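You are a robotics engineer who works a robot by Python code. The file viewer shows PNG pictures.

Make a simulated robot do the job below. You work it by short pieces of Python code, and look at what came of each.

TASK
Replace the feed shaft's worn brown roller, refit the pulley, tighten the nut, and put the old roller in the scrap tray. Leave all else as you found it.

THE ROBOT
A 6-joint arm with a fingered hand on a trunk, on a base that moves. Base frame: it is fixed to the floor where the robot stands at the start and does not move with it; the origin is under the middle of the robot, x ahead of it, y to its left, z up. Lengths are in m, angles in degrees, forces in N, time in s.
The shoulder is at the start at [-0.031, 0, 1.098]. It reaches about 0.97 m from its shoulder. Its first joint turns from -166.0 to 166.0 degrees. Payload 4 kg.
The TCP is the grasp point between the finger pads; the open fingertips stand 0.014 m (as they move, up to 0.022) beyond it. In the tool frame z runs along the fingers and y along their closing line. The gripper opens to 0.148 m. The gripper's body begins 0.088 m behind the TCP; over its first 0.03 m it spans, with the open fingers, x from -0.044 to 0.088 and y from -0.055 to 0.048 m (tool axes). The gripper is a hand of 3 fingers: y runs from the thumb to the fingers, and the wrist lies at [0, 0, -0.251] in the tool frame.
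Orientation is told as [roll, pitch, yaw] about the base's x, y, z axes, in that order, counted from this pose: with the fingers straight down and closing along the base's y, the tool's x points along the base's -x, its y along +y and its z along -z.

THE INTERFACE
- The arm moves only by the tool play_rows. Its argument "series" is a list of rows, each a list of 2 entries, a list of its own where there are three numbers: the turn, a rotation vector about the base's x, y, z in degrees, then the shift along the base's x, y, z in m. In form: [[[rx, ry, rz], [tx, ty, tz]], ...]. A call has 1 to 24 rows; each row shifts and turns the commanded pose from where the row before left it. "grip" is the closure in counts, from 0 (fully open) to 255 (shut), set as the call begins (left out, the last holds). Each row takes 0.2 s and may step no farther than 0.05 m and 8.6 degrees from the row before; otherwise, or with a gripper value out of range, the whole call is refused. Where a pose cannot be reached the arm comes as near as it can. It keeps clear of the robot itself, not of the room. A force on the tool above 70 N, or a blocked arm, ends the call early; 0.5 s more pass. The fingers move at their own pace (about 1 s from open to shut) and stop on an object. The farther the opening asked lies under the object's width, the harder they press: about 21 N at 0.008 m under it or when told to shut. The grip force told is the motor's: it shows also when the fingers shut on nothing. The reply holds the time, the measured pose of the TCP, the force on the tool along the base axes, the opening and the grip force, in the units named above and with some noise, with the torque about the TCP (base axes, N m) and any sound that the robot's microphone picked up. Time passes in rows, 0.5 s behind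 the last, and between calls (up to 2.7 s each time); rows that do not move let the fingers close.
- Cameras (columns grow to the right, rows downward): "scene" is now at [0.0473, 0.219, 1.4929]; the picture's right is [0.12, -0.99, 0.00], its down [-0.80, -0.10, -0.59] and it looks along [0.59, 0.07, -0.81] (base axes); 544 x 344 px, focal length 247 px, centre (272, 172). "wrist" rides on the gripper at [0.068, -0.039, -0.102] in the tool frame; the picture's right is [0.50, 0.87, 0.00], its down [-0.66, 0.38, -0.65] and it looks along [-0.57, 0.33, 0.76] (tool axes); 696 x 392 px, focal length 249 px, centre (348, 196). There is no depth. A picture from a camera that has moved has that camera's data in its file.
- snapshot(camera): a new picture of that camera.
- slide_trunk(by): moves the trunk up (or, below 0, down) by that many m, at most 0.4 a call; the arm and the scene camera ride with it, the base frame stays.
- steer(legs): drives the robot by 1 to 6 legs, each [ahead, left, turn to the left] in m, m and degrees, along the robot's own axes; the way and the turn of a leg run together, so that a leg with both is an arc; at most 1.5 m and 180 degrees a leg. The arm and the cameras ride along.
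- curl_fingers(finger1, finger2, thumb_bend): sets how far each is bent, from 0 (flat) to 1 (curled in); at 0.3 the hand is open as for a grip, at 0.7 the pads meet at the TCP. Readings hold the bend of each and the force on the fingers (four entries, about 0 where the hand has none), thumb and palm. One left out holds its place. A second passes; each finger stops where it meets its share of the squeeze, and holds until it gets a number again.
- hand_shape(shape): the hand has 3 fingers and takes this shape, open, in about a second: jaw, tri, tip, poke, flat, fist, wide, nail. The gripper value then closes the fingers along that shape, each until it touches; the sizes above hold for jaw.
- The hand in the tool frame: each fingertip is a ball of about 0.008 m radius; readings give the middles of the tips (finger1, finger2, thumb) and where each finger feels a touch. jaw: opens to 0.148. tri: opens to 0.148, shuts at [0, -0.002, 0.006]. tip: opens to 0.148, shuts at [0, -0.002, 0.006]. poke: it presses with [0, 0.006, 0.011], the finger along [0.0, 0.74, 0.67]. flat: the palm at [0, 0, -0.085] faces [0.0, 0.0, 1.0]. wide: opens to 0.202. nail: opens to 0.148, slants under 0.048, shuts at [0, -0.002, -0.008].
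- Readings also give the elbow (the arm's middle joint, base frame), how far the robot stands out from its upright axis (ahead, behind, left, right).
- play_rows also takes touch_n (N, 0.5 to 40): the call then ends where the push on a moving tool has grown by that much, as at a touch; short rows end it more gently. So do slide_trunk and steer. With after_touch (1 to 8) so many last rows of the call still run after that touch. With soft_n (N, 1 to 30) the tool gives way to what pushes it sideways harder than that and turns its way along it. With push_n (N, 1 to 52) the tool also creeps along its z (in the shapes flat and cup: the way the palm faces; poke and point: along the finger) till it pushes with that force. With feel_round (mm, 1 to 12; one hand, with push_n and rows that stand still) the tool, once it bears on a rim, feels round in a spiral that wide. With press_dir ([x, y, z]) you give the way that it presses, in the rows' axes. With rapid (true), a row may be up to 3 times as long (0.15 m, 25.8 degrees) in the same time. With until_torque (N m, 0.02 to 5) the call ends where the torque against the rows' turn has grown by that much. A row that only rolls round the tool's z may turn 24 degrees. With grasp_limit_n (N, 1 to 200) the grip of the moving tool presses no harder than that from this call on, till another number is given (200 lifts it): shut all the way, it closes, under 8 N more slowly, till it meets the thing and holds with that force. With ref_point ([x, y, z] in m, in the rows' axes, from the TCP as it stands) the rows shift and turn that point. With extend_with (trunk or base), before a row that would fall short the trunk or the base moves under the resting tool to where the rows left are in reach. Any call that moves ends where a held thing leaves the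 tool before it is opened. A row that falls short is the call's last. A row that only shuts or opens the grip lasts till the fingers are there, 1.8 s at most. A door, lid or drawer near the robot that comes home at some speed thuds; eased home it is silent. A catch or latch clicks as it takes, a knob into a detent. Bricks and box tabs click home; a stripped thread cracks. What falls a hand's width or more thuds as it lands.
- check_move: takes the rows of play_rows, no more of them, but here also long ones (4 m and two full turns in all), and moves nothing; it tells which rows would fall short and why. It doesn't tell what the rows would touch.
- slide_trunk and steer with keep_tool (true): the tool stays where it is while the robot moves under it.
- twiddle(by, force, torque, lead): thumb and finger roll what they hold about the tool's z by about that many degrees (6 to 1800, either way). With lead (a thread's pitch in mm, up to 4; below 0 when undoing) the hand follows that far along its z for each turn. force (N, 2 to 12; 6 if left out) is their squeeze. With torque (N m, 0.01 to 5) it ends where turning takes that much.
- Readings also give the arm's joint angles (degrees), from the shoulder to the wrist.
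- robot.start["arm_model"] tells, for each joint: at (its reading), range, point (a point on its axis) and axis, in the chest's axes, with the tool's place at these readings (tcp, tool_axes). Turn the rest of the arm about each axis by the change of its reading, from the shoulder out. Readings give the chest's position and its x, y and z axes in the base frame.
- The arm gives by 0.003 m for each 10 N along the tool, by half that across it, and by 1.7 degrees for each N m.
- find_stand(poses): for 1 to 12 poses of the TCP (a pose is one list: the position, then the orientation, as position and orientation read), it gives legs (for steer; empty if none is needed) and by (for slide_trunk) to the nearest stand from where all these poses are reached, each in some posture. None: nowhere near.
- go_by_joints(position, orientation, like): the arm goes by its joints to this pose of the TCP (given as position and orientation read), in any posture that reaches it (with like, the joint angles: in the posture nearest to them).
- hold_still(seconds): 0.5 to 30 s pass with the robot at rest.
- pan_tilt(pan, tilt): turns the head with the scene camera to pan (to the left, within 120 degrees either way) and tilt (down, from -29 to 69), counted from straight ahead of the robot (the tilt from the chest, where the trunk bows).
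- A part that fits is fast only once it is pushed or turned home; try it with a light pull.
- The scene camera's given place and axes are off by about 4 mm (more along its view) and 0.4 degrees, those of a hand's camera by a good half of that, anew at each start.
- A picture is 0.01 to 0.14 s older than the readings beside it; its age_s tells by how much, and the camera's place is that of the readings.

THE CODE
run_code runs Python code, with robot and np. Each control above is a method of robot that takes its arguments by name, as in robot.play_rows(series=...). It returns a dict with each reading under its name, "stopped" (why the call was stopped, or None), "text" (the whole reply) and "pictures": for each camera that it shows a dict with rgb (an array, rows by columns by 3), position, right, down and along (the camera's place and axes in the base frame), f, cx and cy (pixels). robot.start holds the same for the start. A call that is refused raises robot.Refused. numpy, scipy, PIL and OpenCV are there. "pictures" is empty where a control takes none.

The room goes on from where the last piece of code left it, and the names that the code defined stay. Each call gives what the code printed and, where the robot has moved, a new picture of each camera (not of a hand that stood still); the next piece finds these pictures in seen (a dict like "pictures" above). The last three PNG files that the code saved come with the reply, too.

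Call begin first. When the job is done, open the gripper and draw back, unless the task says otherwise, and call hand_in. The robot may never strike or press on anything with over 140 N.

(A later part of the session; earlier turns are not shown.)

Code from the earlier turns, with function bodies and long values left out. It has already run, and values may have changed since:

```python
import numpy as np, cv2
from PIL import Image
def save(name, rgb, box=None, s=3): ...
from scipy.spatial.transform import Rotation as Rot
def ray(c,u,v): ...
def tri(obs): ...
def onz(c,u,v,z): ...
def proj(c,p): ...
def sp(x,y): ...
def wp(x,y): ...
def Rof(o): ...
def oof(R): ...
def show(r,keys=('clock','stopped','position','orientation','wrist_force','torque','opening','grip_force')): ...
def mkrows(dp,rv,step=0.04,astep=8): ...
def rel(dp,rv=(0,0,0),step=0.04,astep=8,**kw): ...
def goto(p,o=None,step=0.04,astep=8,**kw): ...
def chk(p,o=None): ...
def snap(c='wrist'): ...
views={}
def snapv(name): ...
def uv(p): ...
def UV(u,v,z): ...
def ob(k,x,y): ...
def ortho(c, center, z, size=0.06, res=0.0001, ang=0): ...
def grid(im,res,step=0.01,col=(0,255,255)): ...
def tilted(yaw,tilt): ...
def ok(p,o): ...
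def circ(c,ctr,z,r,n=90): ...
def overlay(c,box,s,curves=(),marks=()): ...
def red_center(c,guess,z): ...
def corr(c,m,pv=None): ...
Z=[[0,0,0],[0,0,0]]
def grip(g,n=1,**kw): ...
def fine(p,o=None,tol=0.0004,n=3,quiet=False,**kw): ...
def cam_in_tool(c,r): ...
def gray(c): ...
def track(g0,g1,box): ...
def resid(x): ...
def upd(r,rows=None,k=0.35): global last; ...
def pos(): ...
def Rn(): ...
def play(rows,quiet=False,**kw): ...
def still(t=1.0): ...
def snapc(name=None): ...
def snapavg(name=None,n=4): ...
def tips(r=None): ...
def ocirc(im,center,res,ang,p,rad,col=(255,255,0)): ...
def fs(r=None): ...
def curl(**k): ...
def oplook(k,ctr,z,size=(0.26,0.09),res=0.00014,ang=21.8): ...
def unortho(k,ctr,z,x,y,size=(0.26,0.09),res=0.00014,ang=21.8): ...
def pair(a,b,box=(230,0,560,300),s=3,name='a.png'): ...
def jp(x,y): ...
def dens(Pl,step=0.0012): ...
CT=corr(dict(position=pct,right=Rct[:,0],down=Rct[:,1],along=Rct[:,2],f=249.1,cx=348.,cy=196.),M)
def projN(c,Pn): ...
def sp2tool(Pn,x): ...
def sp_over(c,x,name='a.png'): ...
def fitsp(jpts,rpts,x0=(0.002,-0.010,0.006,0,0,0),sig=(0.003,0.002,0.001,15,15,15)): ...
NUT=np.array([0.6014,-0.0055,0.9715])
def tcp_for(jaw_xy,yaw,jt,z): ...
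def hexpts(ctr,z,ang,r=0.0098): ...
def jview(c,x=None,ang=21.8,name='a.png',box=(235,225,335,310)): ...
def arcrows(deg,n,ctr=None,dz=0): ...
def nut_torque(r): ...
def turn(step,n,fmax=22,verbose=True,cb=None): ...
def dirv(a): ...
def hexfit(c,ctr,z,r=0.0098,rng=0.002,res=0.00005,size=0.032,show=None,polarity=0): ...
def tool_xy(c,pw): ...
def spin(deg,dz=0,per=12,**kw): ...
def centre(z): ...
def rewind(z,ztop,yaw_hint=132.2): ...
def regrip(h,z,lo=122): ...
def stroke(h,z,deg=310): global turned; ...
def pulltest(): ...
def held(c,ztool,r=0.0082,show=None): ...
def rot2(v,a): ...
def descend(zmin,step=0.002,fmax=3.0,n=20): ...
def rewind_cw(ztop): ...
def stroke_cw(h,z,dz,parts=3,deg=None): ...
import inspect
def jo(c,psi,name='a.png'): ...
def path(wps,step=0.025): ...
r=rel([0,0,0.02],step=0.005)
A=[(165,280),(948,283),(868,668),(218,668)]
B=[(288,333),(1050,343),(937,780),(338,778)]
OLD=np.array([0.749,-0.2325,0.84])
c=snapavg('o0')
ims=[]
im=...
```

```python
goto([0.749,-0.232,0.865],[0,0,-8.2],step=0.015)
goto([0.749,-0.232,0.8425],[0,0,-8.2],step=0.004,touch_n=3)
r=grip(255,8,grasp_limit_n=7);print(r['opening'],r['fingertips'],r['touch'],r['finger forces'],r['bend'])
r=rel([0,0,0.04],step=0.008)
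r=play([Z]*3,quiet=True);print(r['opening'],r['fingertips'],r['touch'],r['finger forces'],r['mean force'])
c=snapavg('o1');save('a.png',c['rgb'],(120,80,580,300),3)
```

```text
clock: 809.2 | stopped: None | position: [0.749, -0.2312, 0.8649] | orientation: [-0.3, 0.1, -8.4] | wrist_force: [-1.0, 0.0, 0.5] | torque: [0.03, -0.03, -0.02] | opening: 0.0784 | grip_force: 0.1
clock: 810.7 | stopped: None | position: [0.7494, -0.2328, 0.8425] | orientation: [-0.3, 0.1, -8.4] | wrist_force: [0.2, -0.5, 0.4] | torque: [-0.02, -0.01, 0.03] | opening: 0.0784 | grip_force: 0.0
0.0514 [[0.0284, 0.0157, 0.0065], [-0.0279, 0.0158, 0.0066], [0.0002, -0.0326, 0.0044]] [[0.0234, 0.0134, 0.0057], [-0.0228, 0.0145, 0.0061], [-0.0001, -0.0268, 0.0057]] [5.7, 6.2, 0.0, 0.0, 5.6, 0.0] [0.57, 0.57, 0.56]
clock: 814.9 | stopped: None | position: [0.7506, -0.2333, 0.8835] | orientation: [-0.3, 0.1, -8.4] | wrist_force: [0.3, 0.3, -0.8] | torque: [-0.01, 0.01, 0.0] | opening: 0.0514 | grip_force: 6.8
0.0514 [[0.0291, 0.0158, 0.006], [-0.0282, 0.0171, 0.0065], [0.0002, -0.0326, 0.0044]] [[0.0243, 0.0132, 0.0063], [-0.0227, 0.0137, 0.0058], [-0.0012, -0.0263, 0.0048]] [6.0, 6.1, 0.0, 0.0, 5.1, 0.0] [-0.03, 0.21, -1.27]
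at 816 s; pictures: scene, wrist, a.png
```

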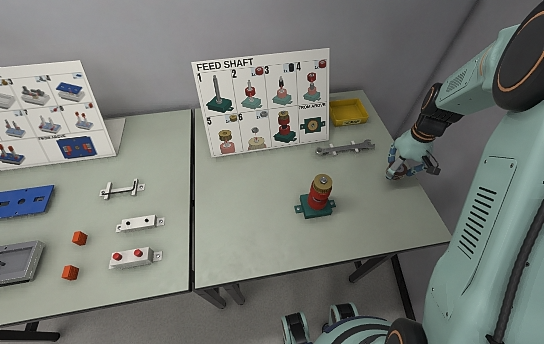

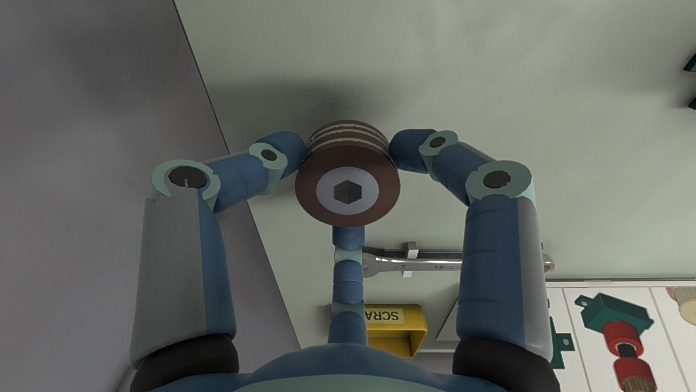

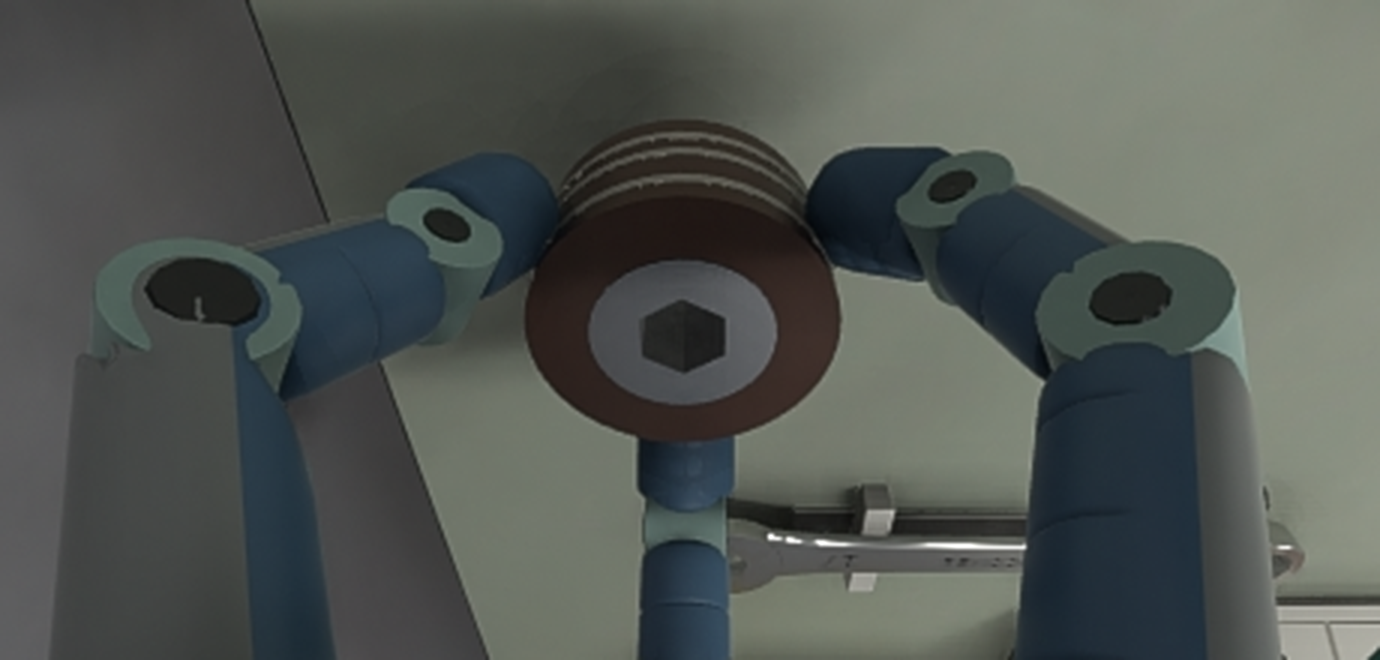

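```python
def tool_on_x(u,v,x):
    o,d=ray(CT,u,v);return o+d*(x-o[0])/d[0]
J2=tool_on_x(120+447/3,80+225/3,0.0095);J1=tool_on_x(120+203/3,80+292/3,0.0105);print(J2,J1)
def handpts(extra=0.0):
    S=[]
    prof=[(0.0326+extra,0.005,0.0085),(-J2[1]+extra*0.9,J2[2],0.0095),(-J1[1]+extra*0.6,J1[2],0.011),(0.05,-0.10,0.012)]
    for a in (-90,30,150):
        e=np.array([np.cos(np.radians(a)),np.sin(np.radians(a)),0])
        for (r0,z0,q0),(r1,z1,q1) in zip(prof[:-1],prof[1:]):
            for s in np.linspace(0,1,8): S.append(list(e*(r0+(r1-r0)*s)+[0,0,z0+(z1-z0)*s])+[q0+(q1-q0)*s])
    return np.array(S)
U_=np.array([0.928,0.371,0]);V_=np.array([-0.371,0.928,0])
def clr(P,rad):
    u=P@U_-0.9225;v=P@V_+0.455;z=P[:,2]
    hu,hv=0.0530,0.0635
    du=np.abs(u)-hu;dv=np.abs(v)-hv
    ins=(du<0)&(dv<0)
    dh=np.where(ins,np.minimum(-du,-dv),np.hypot(np.maximum(du,0),np.maximum(dv,0)))-0.0012
    dz=np.maximum(z-0.853,0)
    return (np.hypot(np.maximum(dh,0),dz)-rad)
def poseof(yaw,tilt,az):
    d=dirv(az);ax=np.cross([0,0,-1.],d);return Rot.from_rotvec(ax*np.radians(tilt)).as_matrix()@Rof([0,0,yaw])
th=np.linspace(0,2*np.pi,36,endpoint=False)
ROL=np.c_[0.027*np.cos(th),0.027*np.sin(th),np.full(36,0.0218)]
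res=[]
for tilt in (14,16,18):
  for yaw in range(-70,50,6):
    R=poseof(yaw,tilt,6)
    z=0.8235-(ROL@R.T)[:,2].min()
    for u in (0.915,0.92,0.925,0.93):
      for v in (-0.46,-0.455,-0.45):
        p=UV(u,v,z);H=handpts(0.005)
        res.append((round(min(clr(H[:,:3]@R.T+p,H[:,3]).min(),clr(ROL@R.T+p,0).min()),4),tilt,yaw,u,v,round(z,4)))
for tilt in (14,16,18):
  for u in (0.915,0.92,0.925,0.93):
    b=max(x for x in res if x[1]==tilt and x[3]==u);print(b,ok(UV(b[3],b[4],b[5]),oof(poseof(b[2],tilt,6)))[0])
```

```text
[ 0.0095     -0.04156857 -0.01715996] [ 0.0105     -0.0592353  -0.04524369]
(np.float64(0.0095), 14, -10, 0.915, -0.455, np.float64(0.8512)) True
(np.float64(0.0097), 14, -16, 0.92, -0.455, np.float64(0.8512)) True
(np.float64(0.0066), 14, -28, 0.925, -0.455, np.float64(0.8512)) True
(np.float64(0.005), 14, -40, 0.93, -0.455, np.float64(0.8512)) False
(np.float64(0.0091), 16, -10, 0.915, -0.455, np.float64(0.8519)) True
(np.float64(0.0098), 16, -10, 0.92, -0.455, np.float64(0.8519)) True
(np.float64(0.0069), 16, -28, 0.925, -0.455, np.float64(0.8519)) True
(np.float64(0.0051), 16, -40, 0.93, -0.455, np.float64(0.8519)) True
(np.float64(0.0085), 18, -10, 0.915, -0.455, np.float64(0.8526)) True
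(np.float64(0.0105), 18, -10, 0.92, -0.46, np.float64(0.8526)) True
(np.float64(0.0071), 18, -22, 0.925, -0.455, np.float64(0.8526)) True
(np.float64(0.0049), 18, -34, 0.93, -0.455, np.float64(0.8526)) True
at 816 s; pictures: scene, wrist
```

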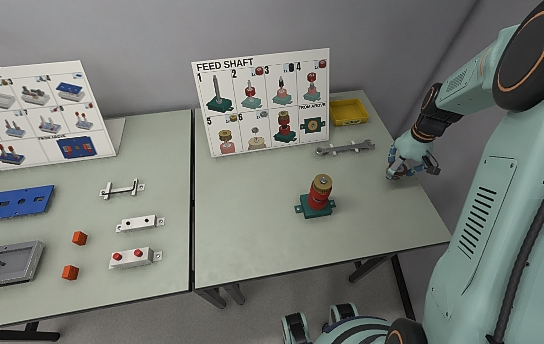

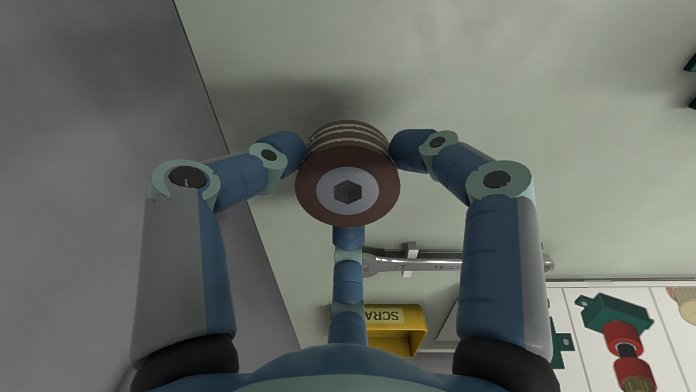

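```python
OT=oof(poseof(-10,15.5,6));print(OT)
goto(UV(0.78,-0.475,0.915),OT,step=0.025,astep=3)
r=goto(UV(0.917,-0.456,0.90),OT,step=0.02,touch_n=None) if False else goto(UV(0.917,-0.456,0.90),OT,step=0.02)
print(uv(pos()),r['opening'],r['finger forces'])
c=snapavg('o2',2)
rim=dens(np.array([UV(0.869,-0.518,0.853),UV(0.870,-0.392,0.853),UV(0.976,-0.391,0.853),UV(0.975,-0.518,0.853)]))
Image.fromarray(overlay(c,(170,60,530,300),4,[projN(c,rim)])).save('a.png')
```

```text
[  4.37124608 -14.88536916 -10.57130992]
clock: 817.5 | stopped: None | position: [0.8974, -0.1519, 0.9148] | orientation: [4.4, -15.0, -10.4] | wrist_force: [-0.6, -0.8, -2.3] | torque: [0.02, 0.02, -0.05] | opening: 0.0511 | grip_force: 6.9
clock: 819.5 | stopped: None | position: [1.0195, -0.082, 0.9] | orientation: [4.4, -14.9, -10.4] | wrist_force: [0.8, 0.3, -1.6] | torque: [0.01, -0.02, 0.0] | opening: 0.0511 | grip_force: 7.0
[ 0.916 -0.455  0.9  ] 0.0511 [6.0, 6.3, 0.0, 0.0, 5.1, 0.0]
at 819 s; pictures: scene, wrist, a.png
```

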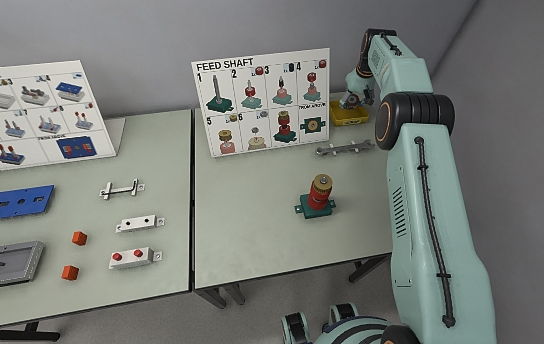

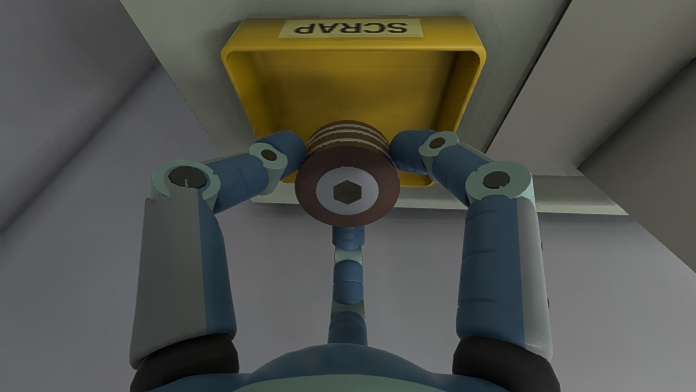

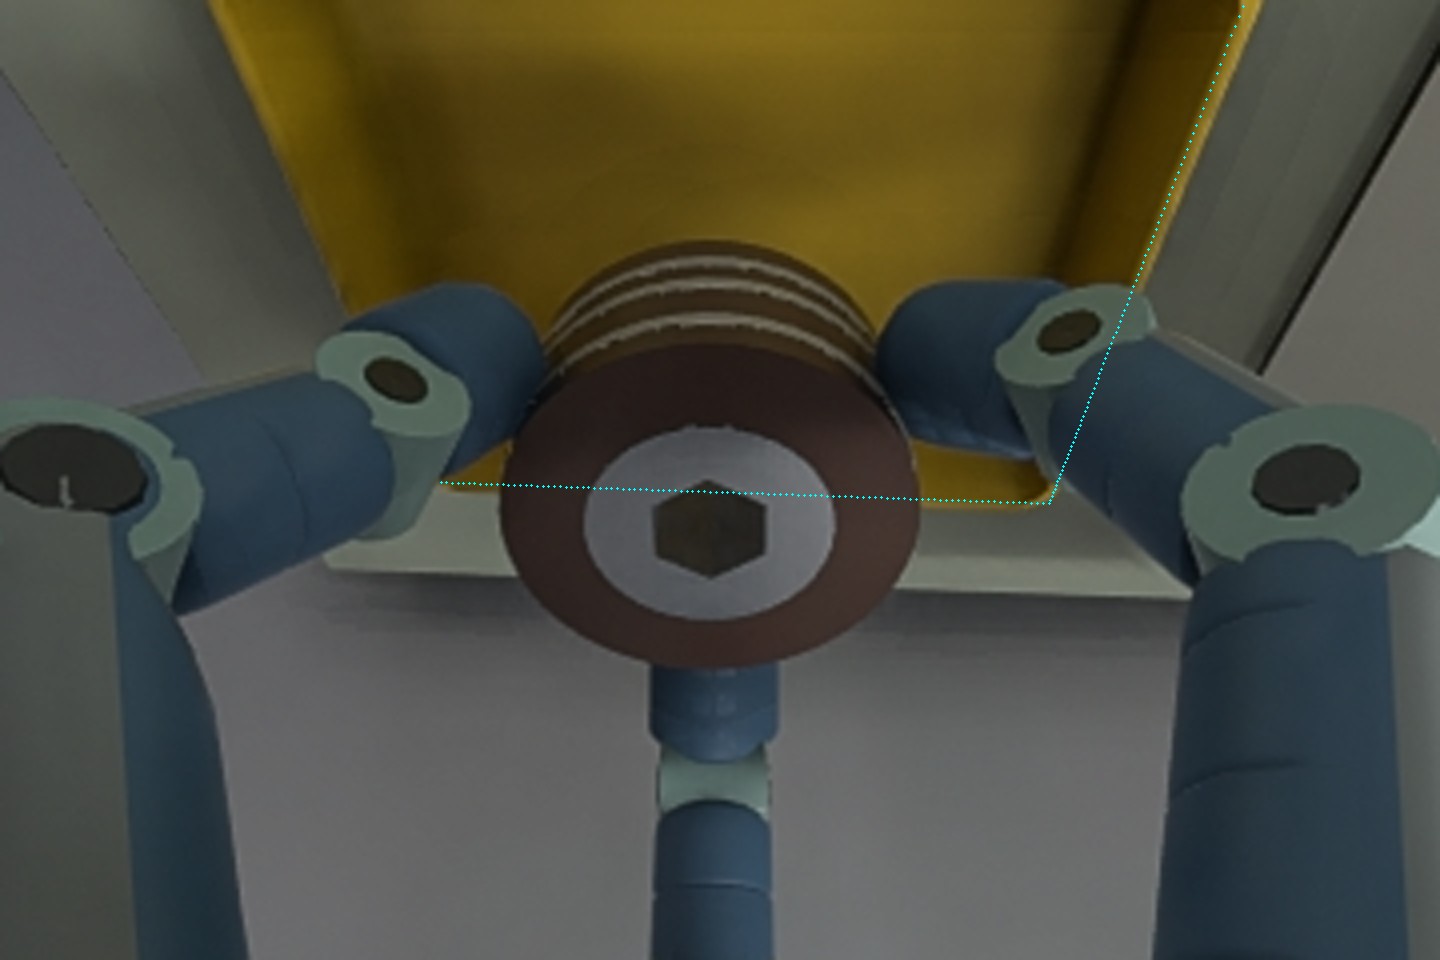

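```python
r=goto(UV(0.917,-0.456,0.866),OT,step=0.005,touch_n=3)
if not r['stopped']:
    r=goto(UV(0.917,-0.456,0.846),OT,step=0.0015,touch_n=2.5)
r=play([Z]*3);print(uv(pos()),r['opening'],r['finger forces'],r['mean force'])
```

```text
clock: 821.3 | stopped: None | position: [1.0205, -0.0834, 0.8648] | orientation: [4.5, -15.1, -10.4] | wrist_force: [0.8, 0.2, -1.3] | torque: [0.01, 0.0, -0.01] | opening: 0.0511 | grip_force: 6.5
clock: 824.1 | stopped: stopped in row 12: the force on the tool changed by as much as was asked; the commanded pose now lies on the row's line, as far along as the tool got | position: [1.0219, -0.0826, 0.8527] | orientation: [4.5, -14.9, -10.8] | wrist_force: [-0.5, 0.5, 0.2] | torque: [0.02, 0.01, 0.02] | opening: 0.0514 | grip_force: 7.4
clock: 824.8 | stopped: None | position: [1.0219, -0.0826, 0.8529] | orientation: [4.5, -14.9, -10.8] | wrist_force: [-0.2, 0.2, 1.5] | torque: [-0.02, 0.04, -0.01] | opening: 0.0509 | grip_force: 7.1
[ 0.918 -0.456  0.853] 0.0509 [5.8, 6.2, 0.0, 0.0, 5.1, 0.0] [0.22, -0.26, 0.92]
at 825 s; pictures: scene, wrist
```

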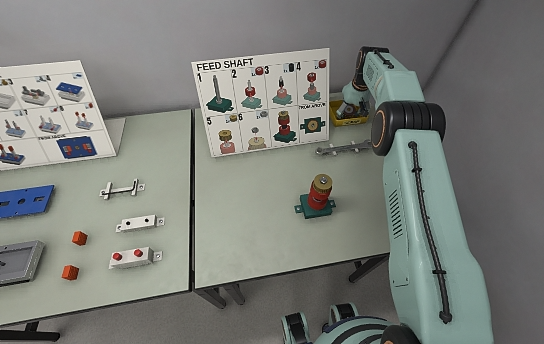

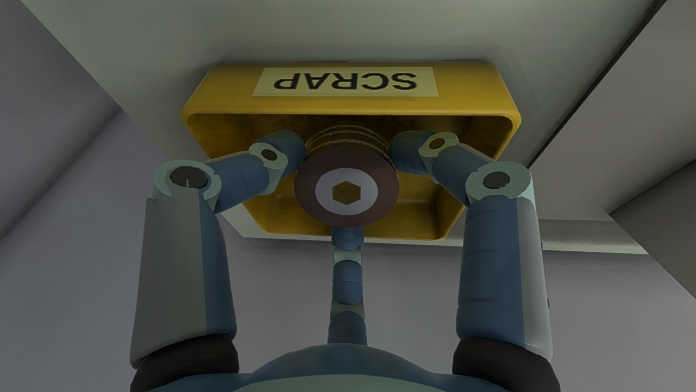

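```python
r=grip(146,5);print(r['stopped'],r['opening'],r['wrist_force'],r.get('sound'),r['finger forces'])
r=play([Z]*3);print(r['opening'],r['finger forces'],r['mean force'],r.get('sound'))
c=snapavg('o3',2);save('a.png',c['rgb'],(150,40,550,280),3)
r=rel([0,0,0.05],step=0.005,touch_n=3)
```

```text
None 0.0635 [0.0, 0.0, 0.4] None [0.0, 0.0, 0.0, 0.0, 0.1, 0.0]
clock: 827.3 | stopped: None | position: [1.022, -0.0826, 0.8526] | orientation: [4.5, -15.0, -10.8] | wrist_force: [-0.1, 0.0, -0.6] | torque: [0.03, 0.01, -0.02] | opening: 0.0635 | grip_force: 0.0
0.0635 [0.0, 0.1, 0.0, 0.0, 0.1, 0.0] [0.0, -0.01, 0.3] None
clock: 829.7 | stopped: None | position: [1.0207, -0.0829, 0.9023] | orientation: [4.5, -15.0, -10.8] | wrist_force: [-0.2, -0.2, 0.5] | torque: [0.0, 0.0, -0.01] | opening: 0.0635 | grip_force: 0.0
at 830 s; pictures: scene, wrist, a.png
```

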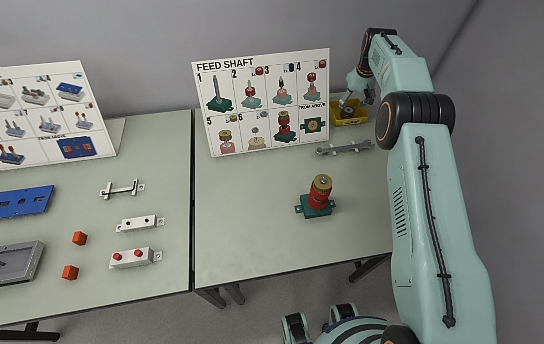

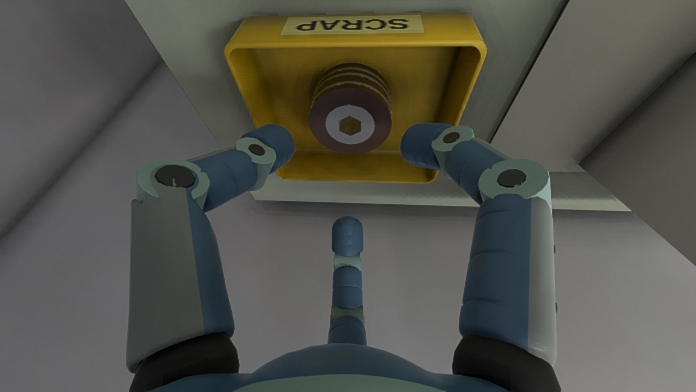

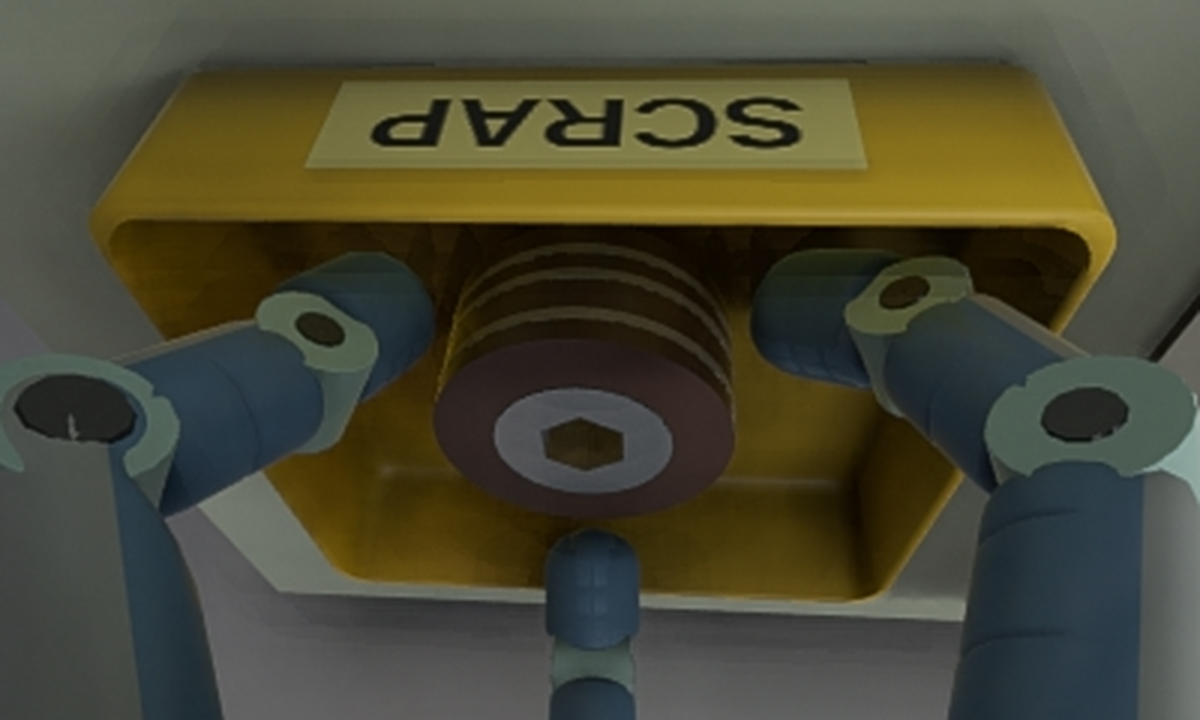

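```python
goto(UV(0.83,-0.47,0.94),OT,step=0.02)
goto(UV(0.73,-0.47,0.98),[0,0,-8.2],step=0.03,astep=4)
grip(60,2)
c=snapavg('f0',2)
Image.fromarray(np.hstack([overlay(views[k],(280,70,560,280),3,[]) for k in ('tr0','f0')])).save('b.png')
goto(UV(0.58,-0.33,1.04),[0,0,10],step=0.04)
goto([0.6053,-0.0028,1.02],[0,0,20],step=0.03)
goto([0.6053,-0.0028,0.9975],[0,0,20],step=0.008)
c=snapavg('f1')
print(hexfit(c,NUT,0.9717),hexfit(views['n20'],NUT,0.9717))
box=(290,40,410,200)
Image.fromarray(np.hstack([overlay(views['n20'],box,6,[]),overlay(c,box,6,[])])).save('a.png')
print({k:np.round(views['side1'][k],3) for k in ('position','along','right')})
```

```text
clock: 831.2 | stopped: None | position: [0.944, -0.1289, 0.9402] | orientation: [4.4, -14.8, -10.7] | wrist_force: [0.7, -0.9, 0.7] | torque: [0.01, 0.03, -0.02] | opening: 0.0635 | grip_force: 0.2
clock: 832.5 | stopped: None | position: [0.8512, -0.1655, 0.9795] | orientation: [-0.2, -0.2, -8.2] | wrist_force: [0.0, 0.3, -0.3] | torque: [0.01, 0.03, 0.0] | opening: 0.0635 | grip_force: 0.0
clock: 835.5 | stopped: None | position: [0.6609, -0.0915, 1.04] | orientation: [-0.3, 0.2, 10.0] | wrist_force: [1.0, 0.4, -0.3] | torque: [-0.02, 0.0, 0.0] | opening: 0.1096 | grip_force: 0.1
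clock: 836.8 | stopped: None | position: [0.6039, -0.0029, 1.0204] | orientation: [-0.1, 0.1, 19.9] | wrist_force: [0.5, 0.4, -0.5] | torque: [0.02, 0.0, 0.02] | opening: 0.1096 | grip_force: 0.1
clock: 837.7 | stopped: None | position: [0.6063, -0.0025, 0.9967] | orientation: [0.0, 0.2, 19.9] | wrist_force: [-0.2, 0.1, 0.1] | torque: [0.02, 0.02, 0.0] | opening: 0.1096 | grip_force: 0.0
(array([ 0.60189913, -0.00425778]), np.float64(23.229019495867433), np.float64(0.009779554625081255)) (array([ 0.60391209, -0.00363807]), np.float64(21.9791348907747), np.float64(0.00969078094963552))
{'position': array([ 0.606, -0.248,  1.096]), 'along': array([ 0.155,  0.878, -0.453]), 'right': array([-0.98 ,  0.195,  0.043])}
at 838 s; pictures: scene, wrist, b.png, a.png
```

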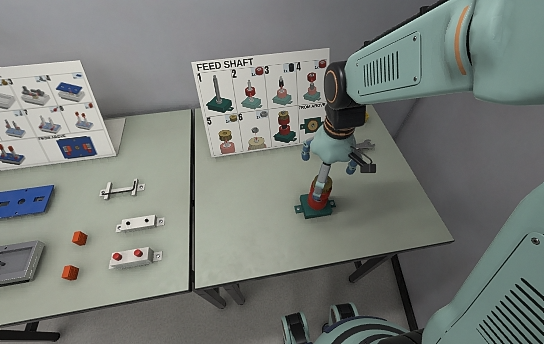

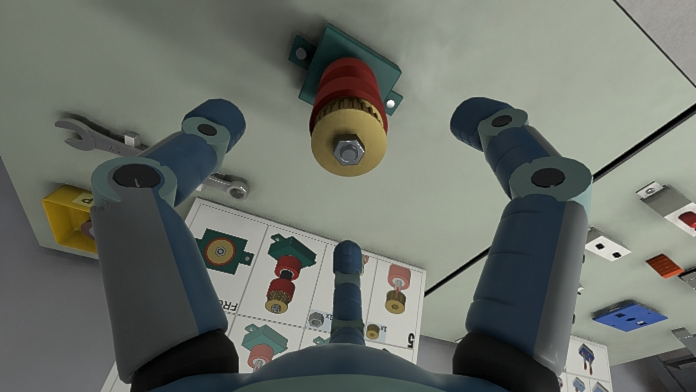

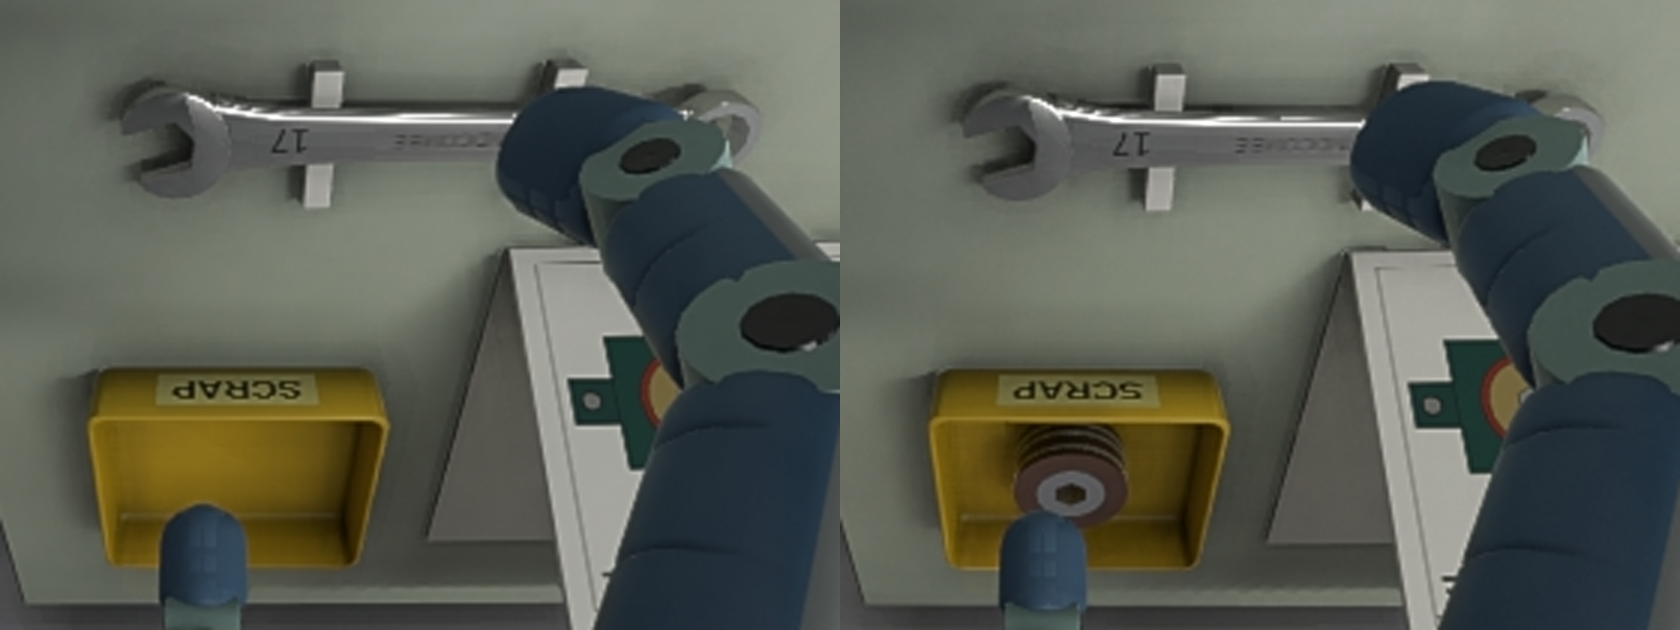

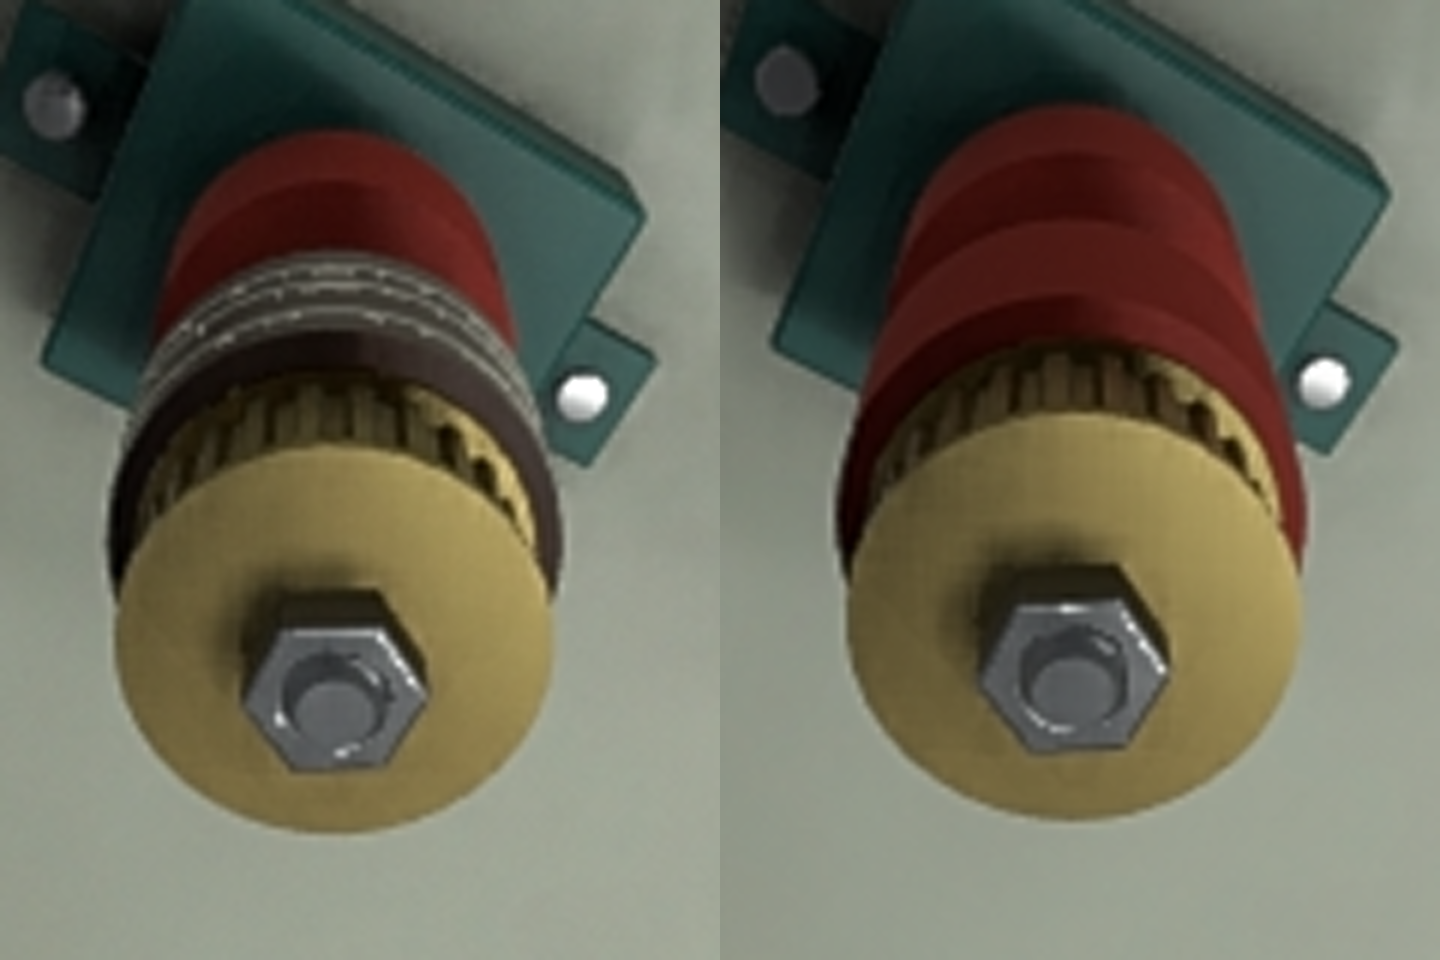

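```python
v=views['side1']
Cw=np.c_[v['right'],v['down'],v['along']];Ct=np.c_[CT['right'],CT['down'],CT['along']]
Rs=Rot.from_matrix(Cw@Ct.T).as_matrix();ps=v['position']-Rs@CT['position'];os_=oof(Rs);print(ps,uv(ps),os_,ok(ps,os_)[0])
rel([0,0,0.05],step=0.025)
goto([ps[0],ps[1],1.05],os_,step=0.03,astep=6)
goto(ps,os_,step=0.02)
c=snapavg('f2')
box=(235,90,375,260)
save('b.png',v['rgb'],None,1)
u_,v_=proj(c,np.array([NUT[0],NUT[1],0.90]))[:2] if 1 else 0
print(u_,v_)
box=(int(u_-70),max(0,int(v_-100)),int(u_+70),max(0,int(v_-100))+170)
Image.fromarray(np.hstack([overlay(v,box,6,[]),overlay(c,box,6,[])])).save('a.png')
```

```text
[ 0.6264422  -0.13544114  1.03109815] [ 0.531 -0.358  1.031] [ 13.74722939 -17.88420852  46.22084939] True
clock: 838.6 | stopped: None | position: [0.6061, -0.0014, 1.0466] | orientation: [0.0, 0.1, 19.9] | wrist_force: [-0.2, 0.1, -0.2] | torque: [-0.06, -0.02, 0.02] | opening: 0.1096 | grip_force: 0.2
clock: 840.4 | stopped: None | position: [0.6264, -0.1375, 1.0518] | orientation: [14.0, -18.3, 46.3] | wrist_force: [-0.3, 0.3, 0.3] | torque: [0.01, -0.03, -0.01] | opening: 0.1096 | grip_force: 0.0
clock: 841.1 | stopped: None | position: [0.6249, -0.1338, 1.0308] | orientation: [13.8, -17.5, 46.3] | wrist_force: [0.2, 1.0, -0.9] | torque: [-0.01, 0.02, 0.01] | opening: 0.1096 | grip_force: 0.0
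383.3328349352937 138.814293312805
at 841 s; pictures: scene, wrist, b.png, a.png
```

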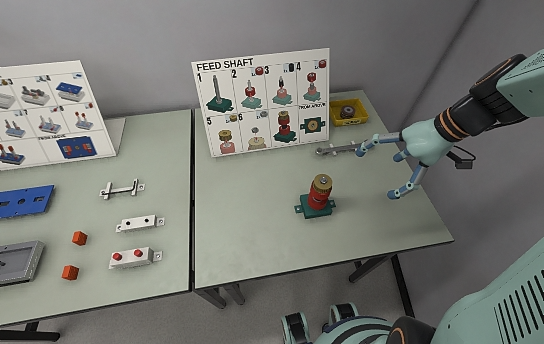

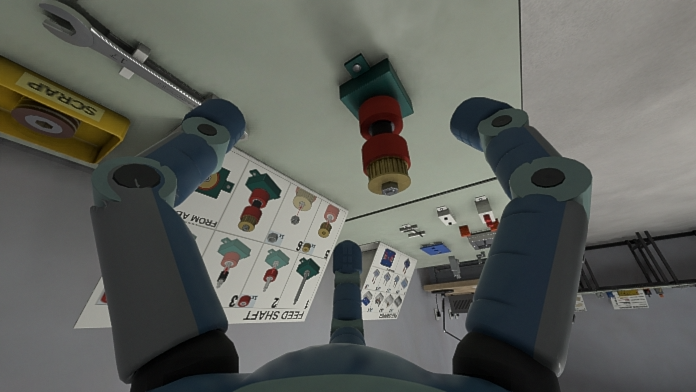

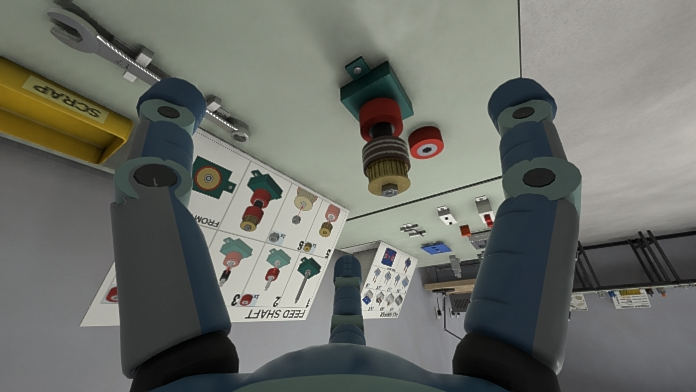

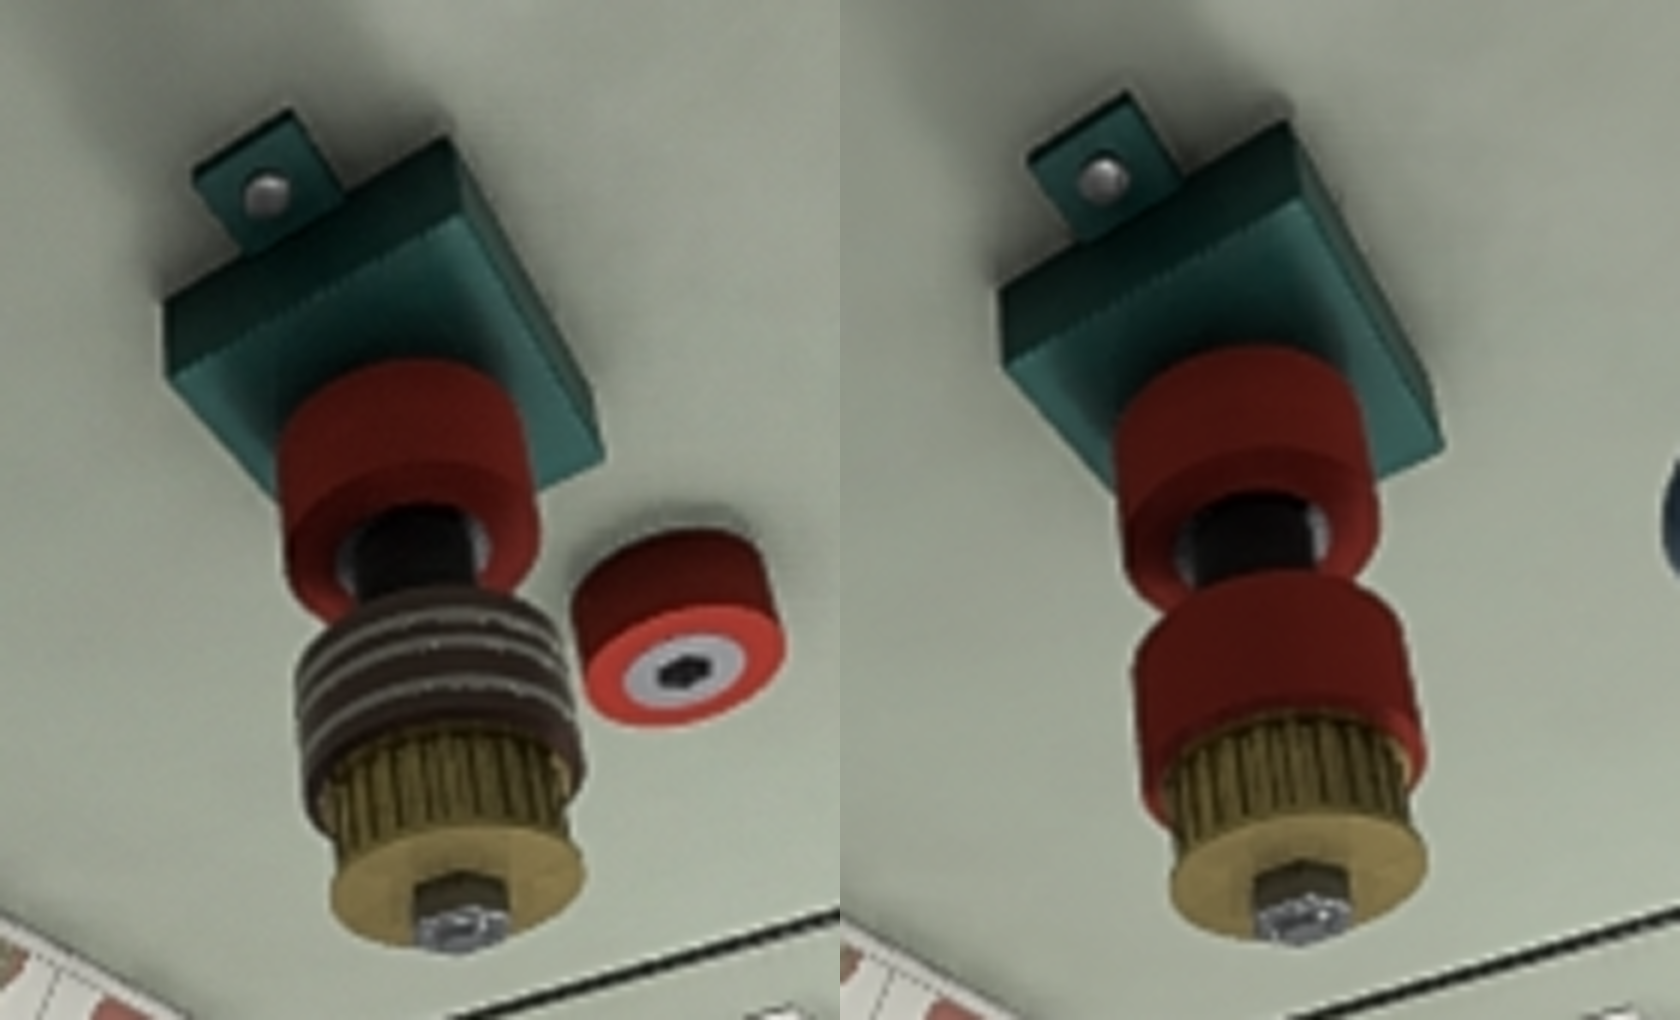

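```python
goto(UV(0.50,-0.42,1.12),[0,0,10],step=0.03,astep=5)
upd(robot.hand_shape(shape='jaw'))
r=grip(0,5,grasp_limit_n=200)
r=robot.hold_still(seconds=2);print(r['text'])
s=snap('scene');save('a.png',s['rgb'],(170,30,470,290),4)
```

```text
clock: 843.4 | stopped: None | position: [0.621, -0.2043, 1.1205] | orientation: [-0.2, 0.0, 9.9] | wrist_force: [0.3, 0.7, -0.2] | torque: [-0.01, 0.03, 0.0] | opening: 0.1096 | grip_force: 0.0
clock: 847.3
position: [0.6207, -0.2046, 1.1205]
orientation: [-0.2, 0.1, 9.9]
wrist_force: [0.6, 0.5, -0.5]
mean force: [0.1, -0.01, 0.07]
torque: [-0.01, 0.01, 0.01]
opening: 0.1474
grip_force: 0.1
shape: jaw
bend: [0.3, 0.3, 0.3]
finger forces: [0.0, 0.0, 0.1, 0.0, 0.0, 0.0]
fingertips: [[0.071, 0.0411, 0.006], [-0.07, 0.0408, 0.0058], [-0.0003, -0.0817, 0.0059]]
joint angles: [32.1, -6.5, 0.0, 112.1, 4.9, 66.9, -112.0]
elbow: [0.2939, -0.1385, 1.4704]
trunk travel left (down, up): [-0.25, 0.067]
robot x, y, heading: [0.2741, -0.1434, 21.7]
stands out: [0.39, 0.293, 0.345, 0.272]
chest position: [0.2169, -0.1703, 1.1028]
chest axes: [[0.9178, 0.3658, -0.1542], [-0.3702, 0.929, 0.0], [0.1432, 0.0571, 0.988]]
head pan, tilt: [-9.9, 55.1]
at 847 s; pictures: scene, wrist, a.png
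```

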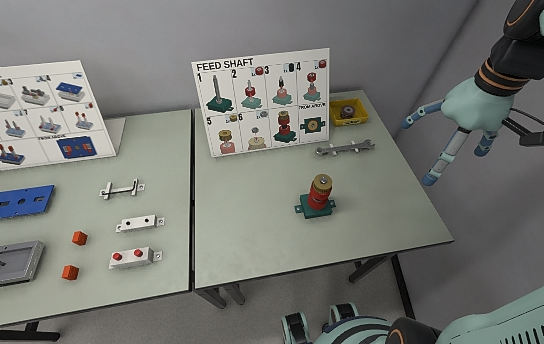

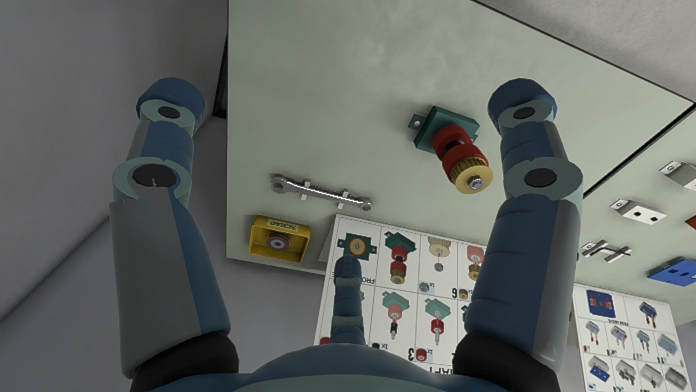

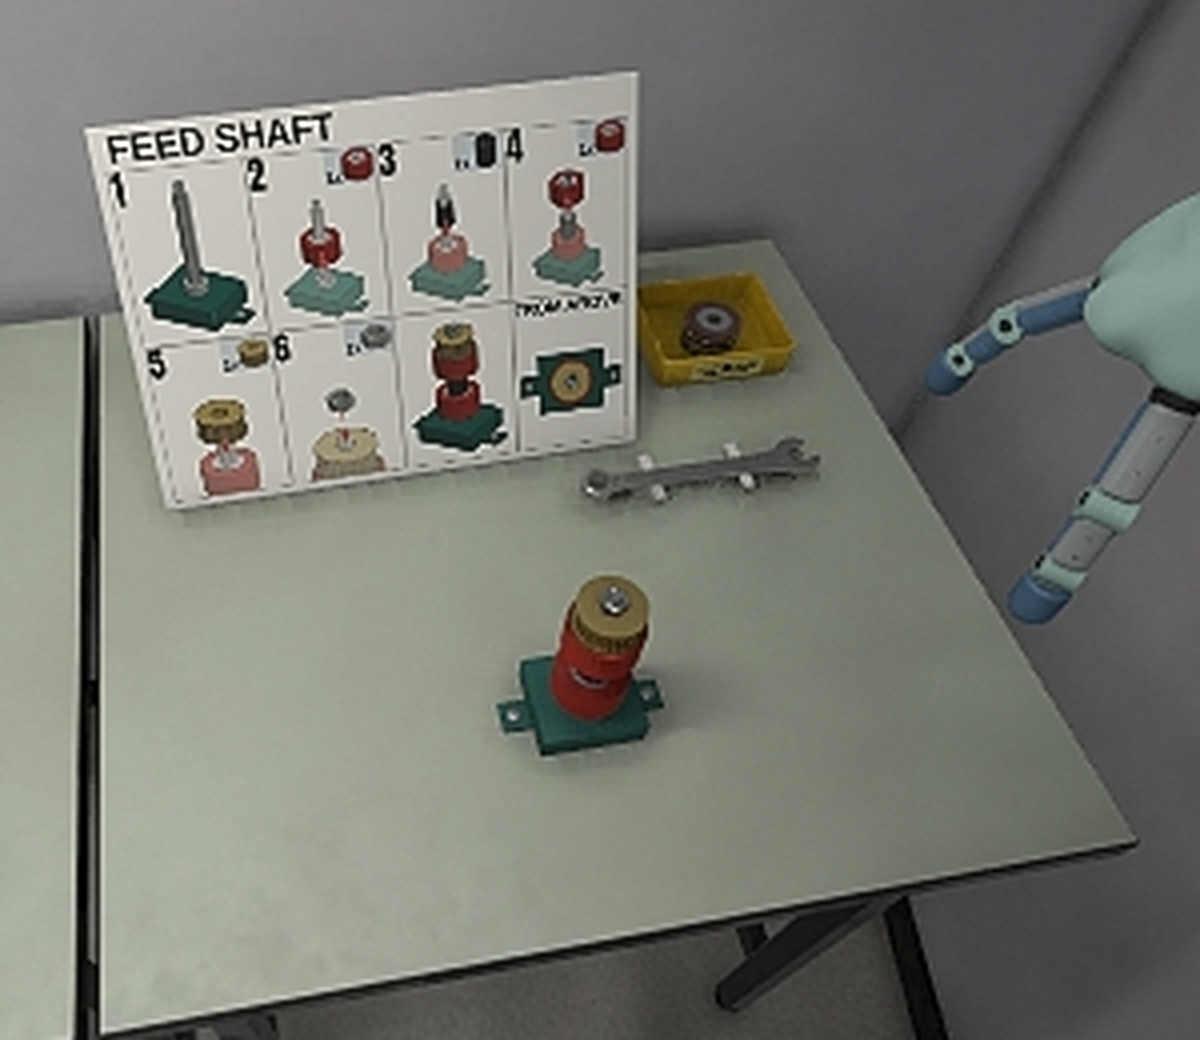

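Request:
hand_in()

```text
Handed in.
```

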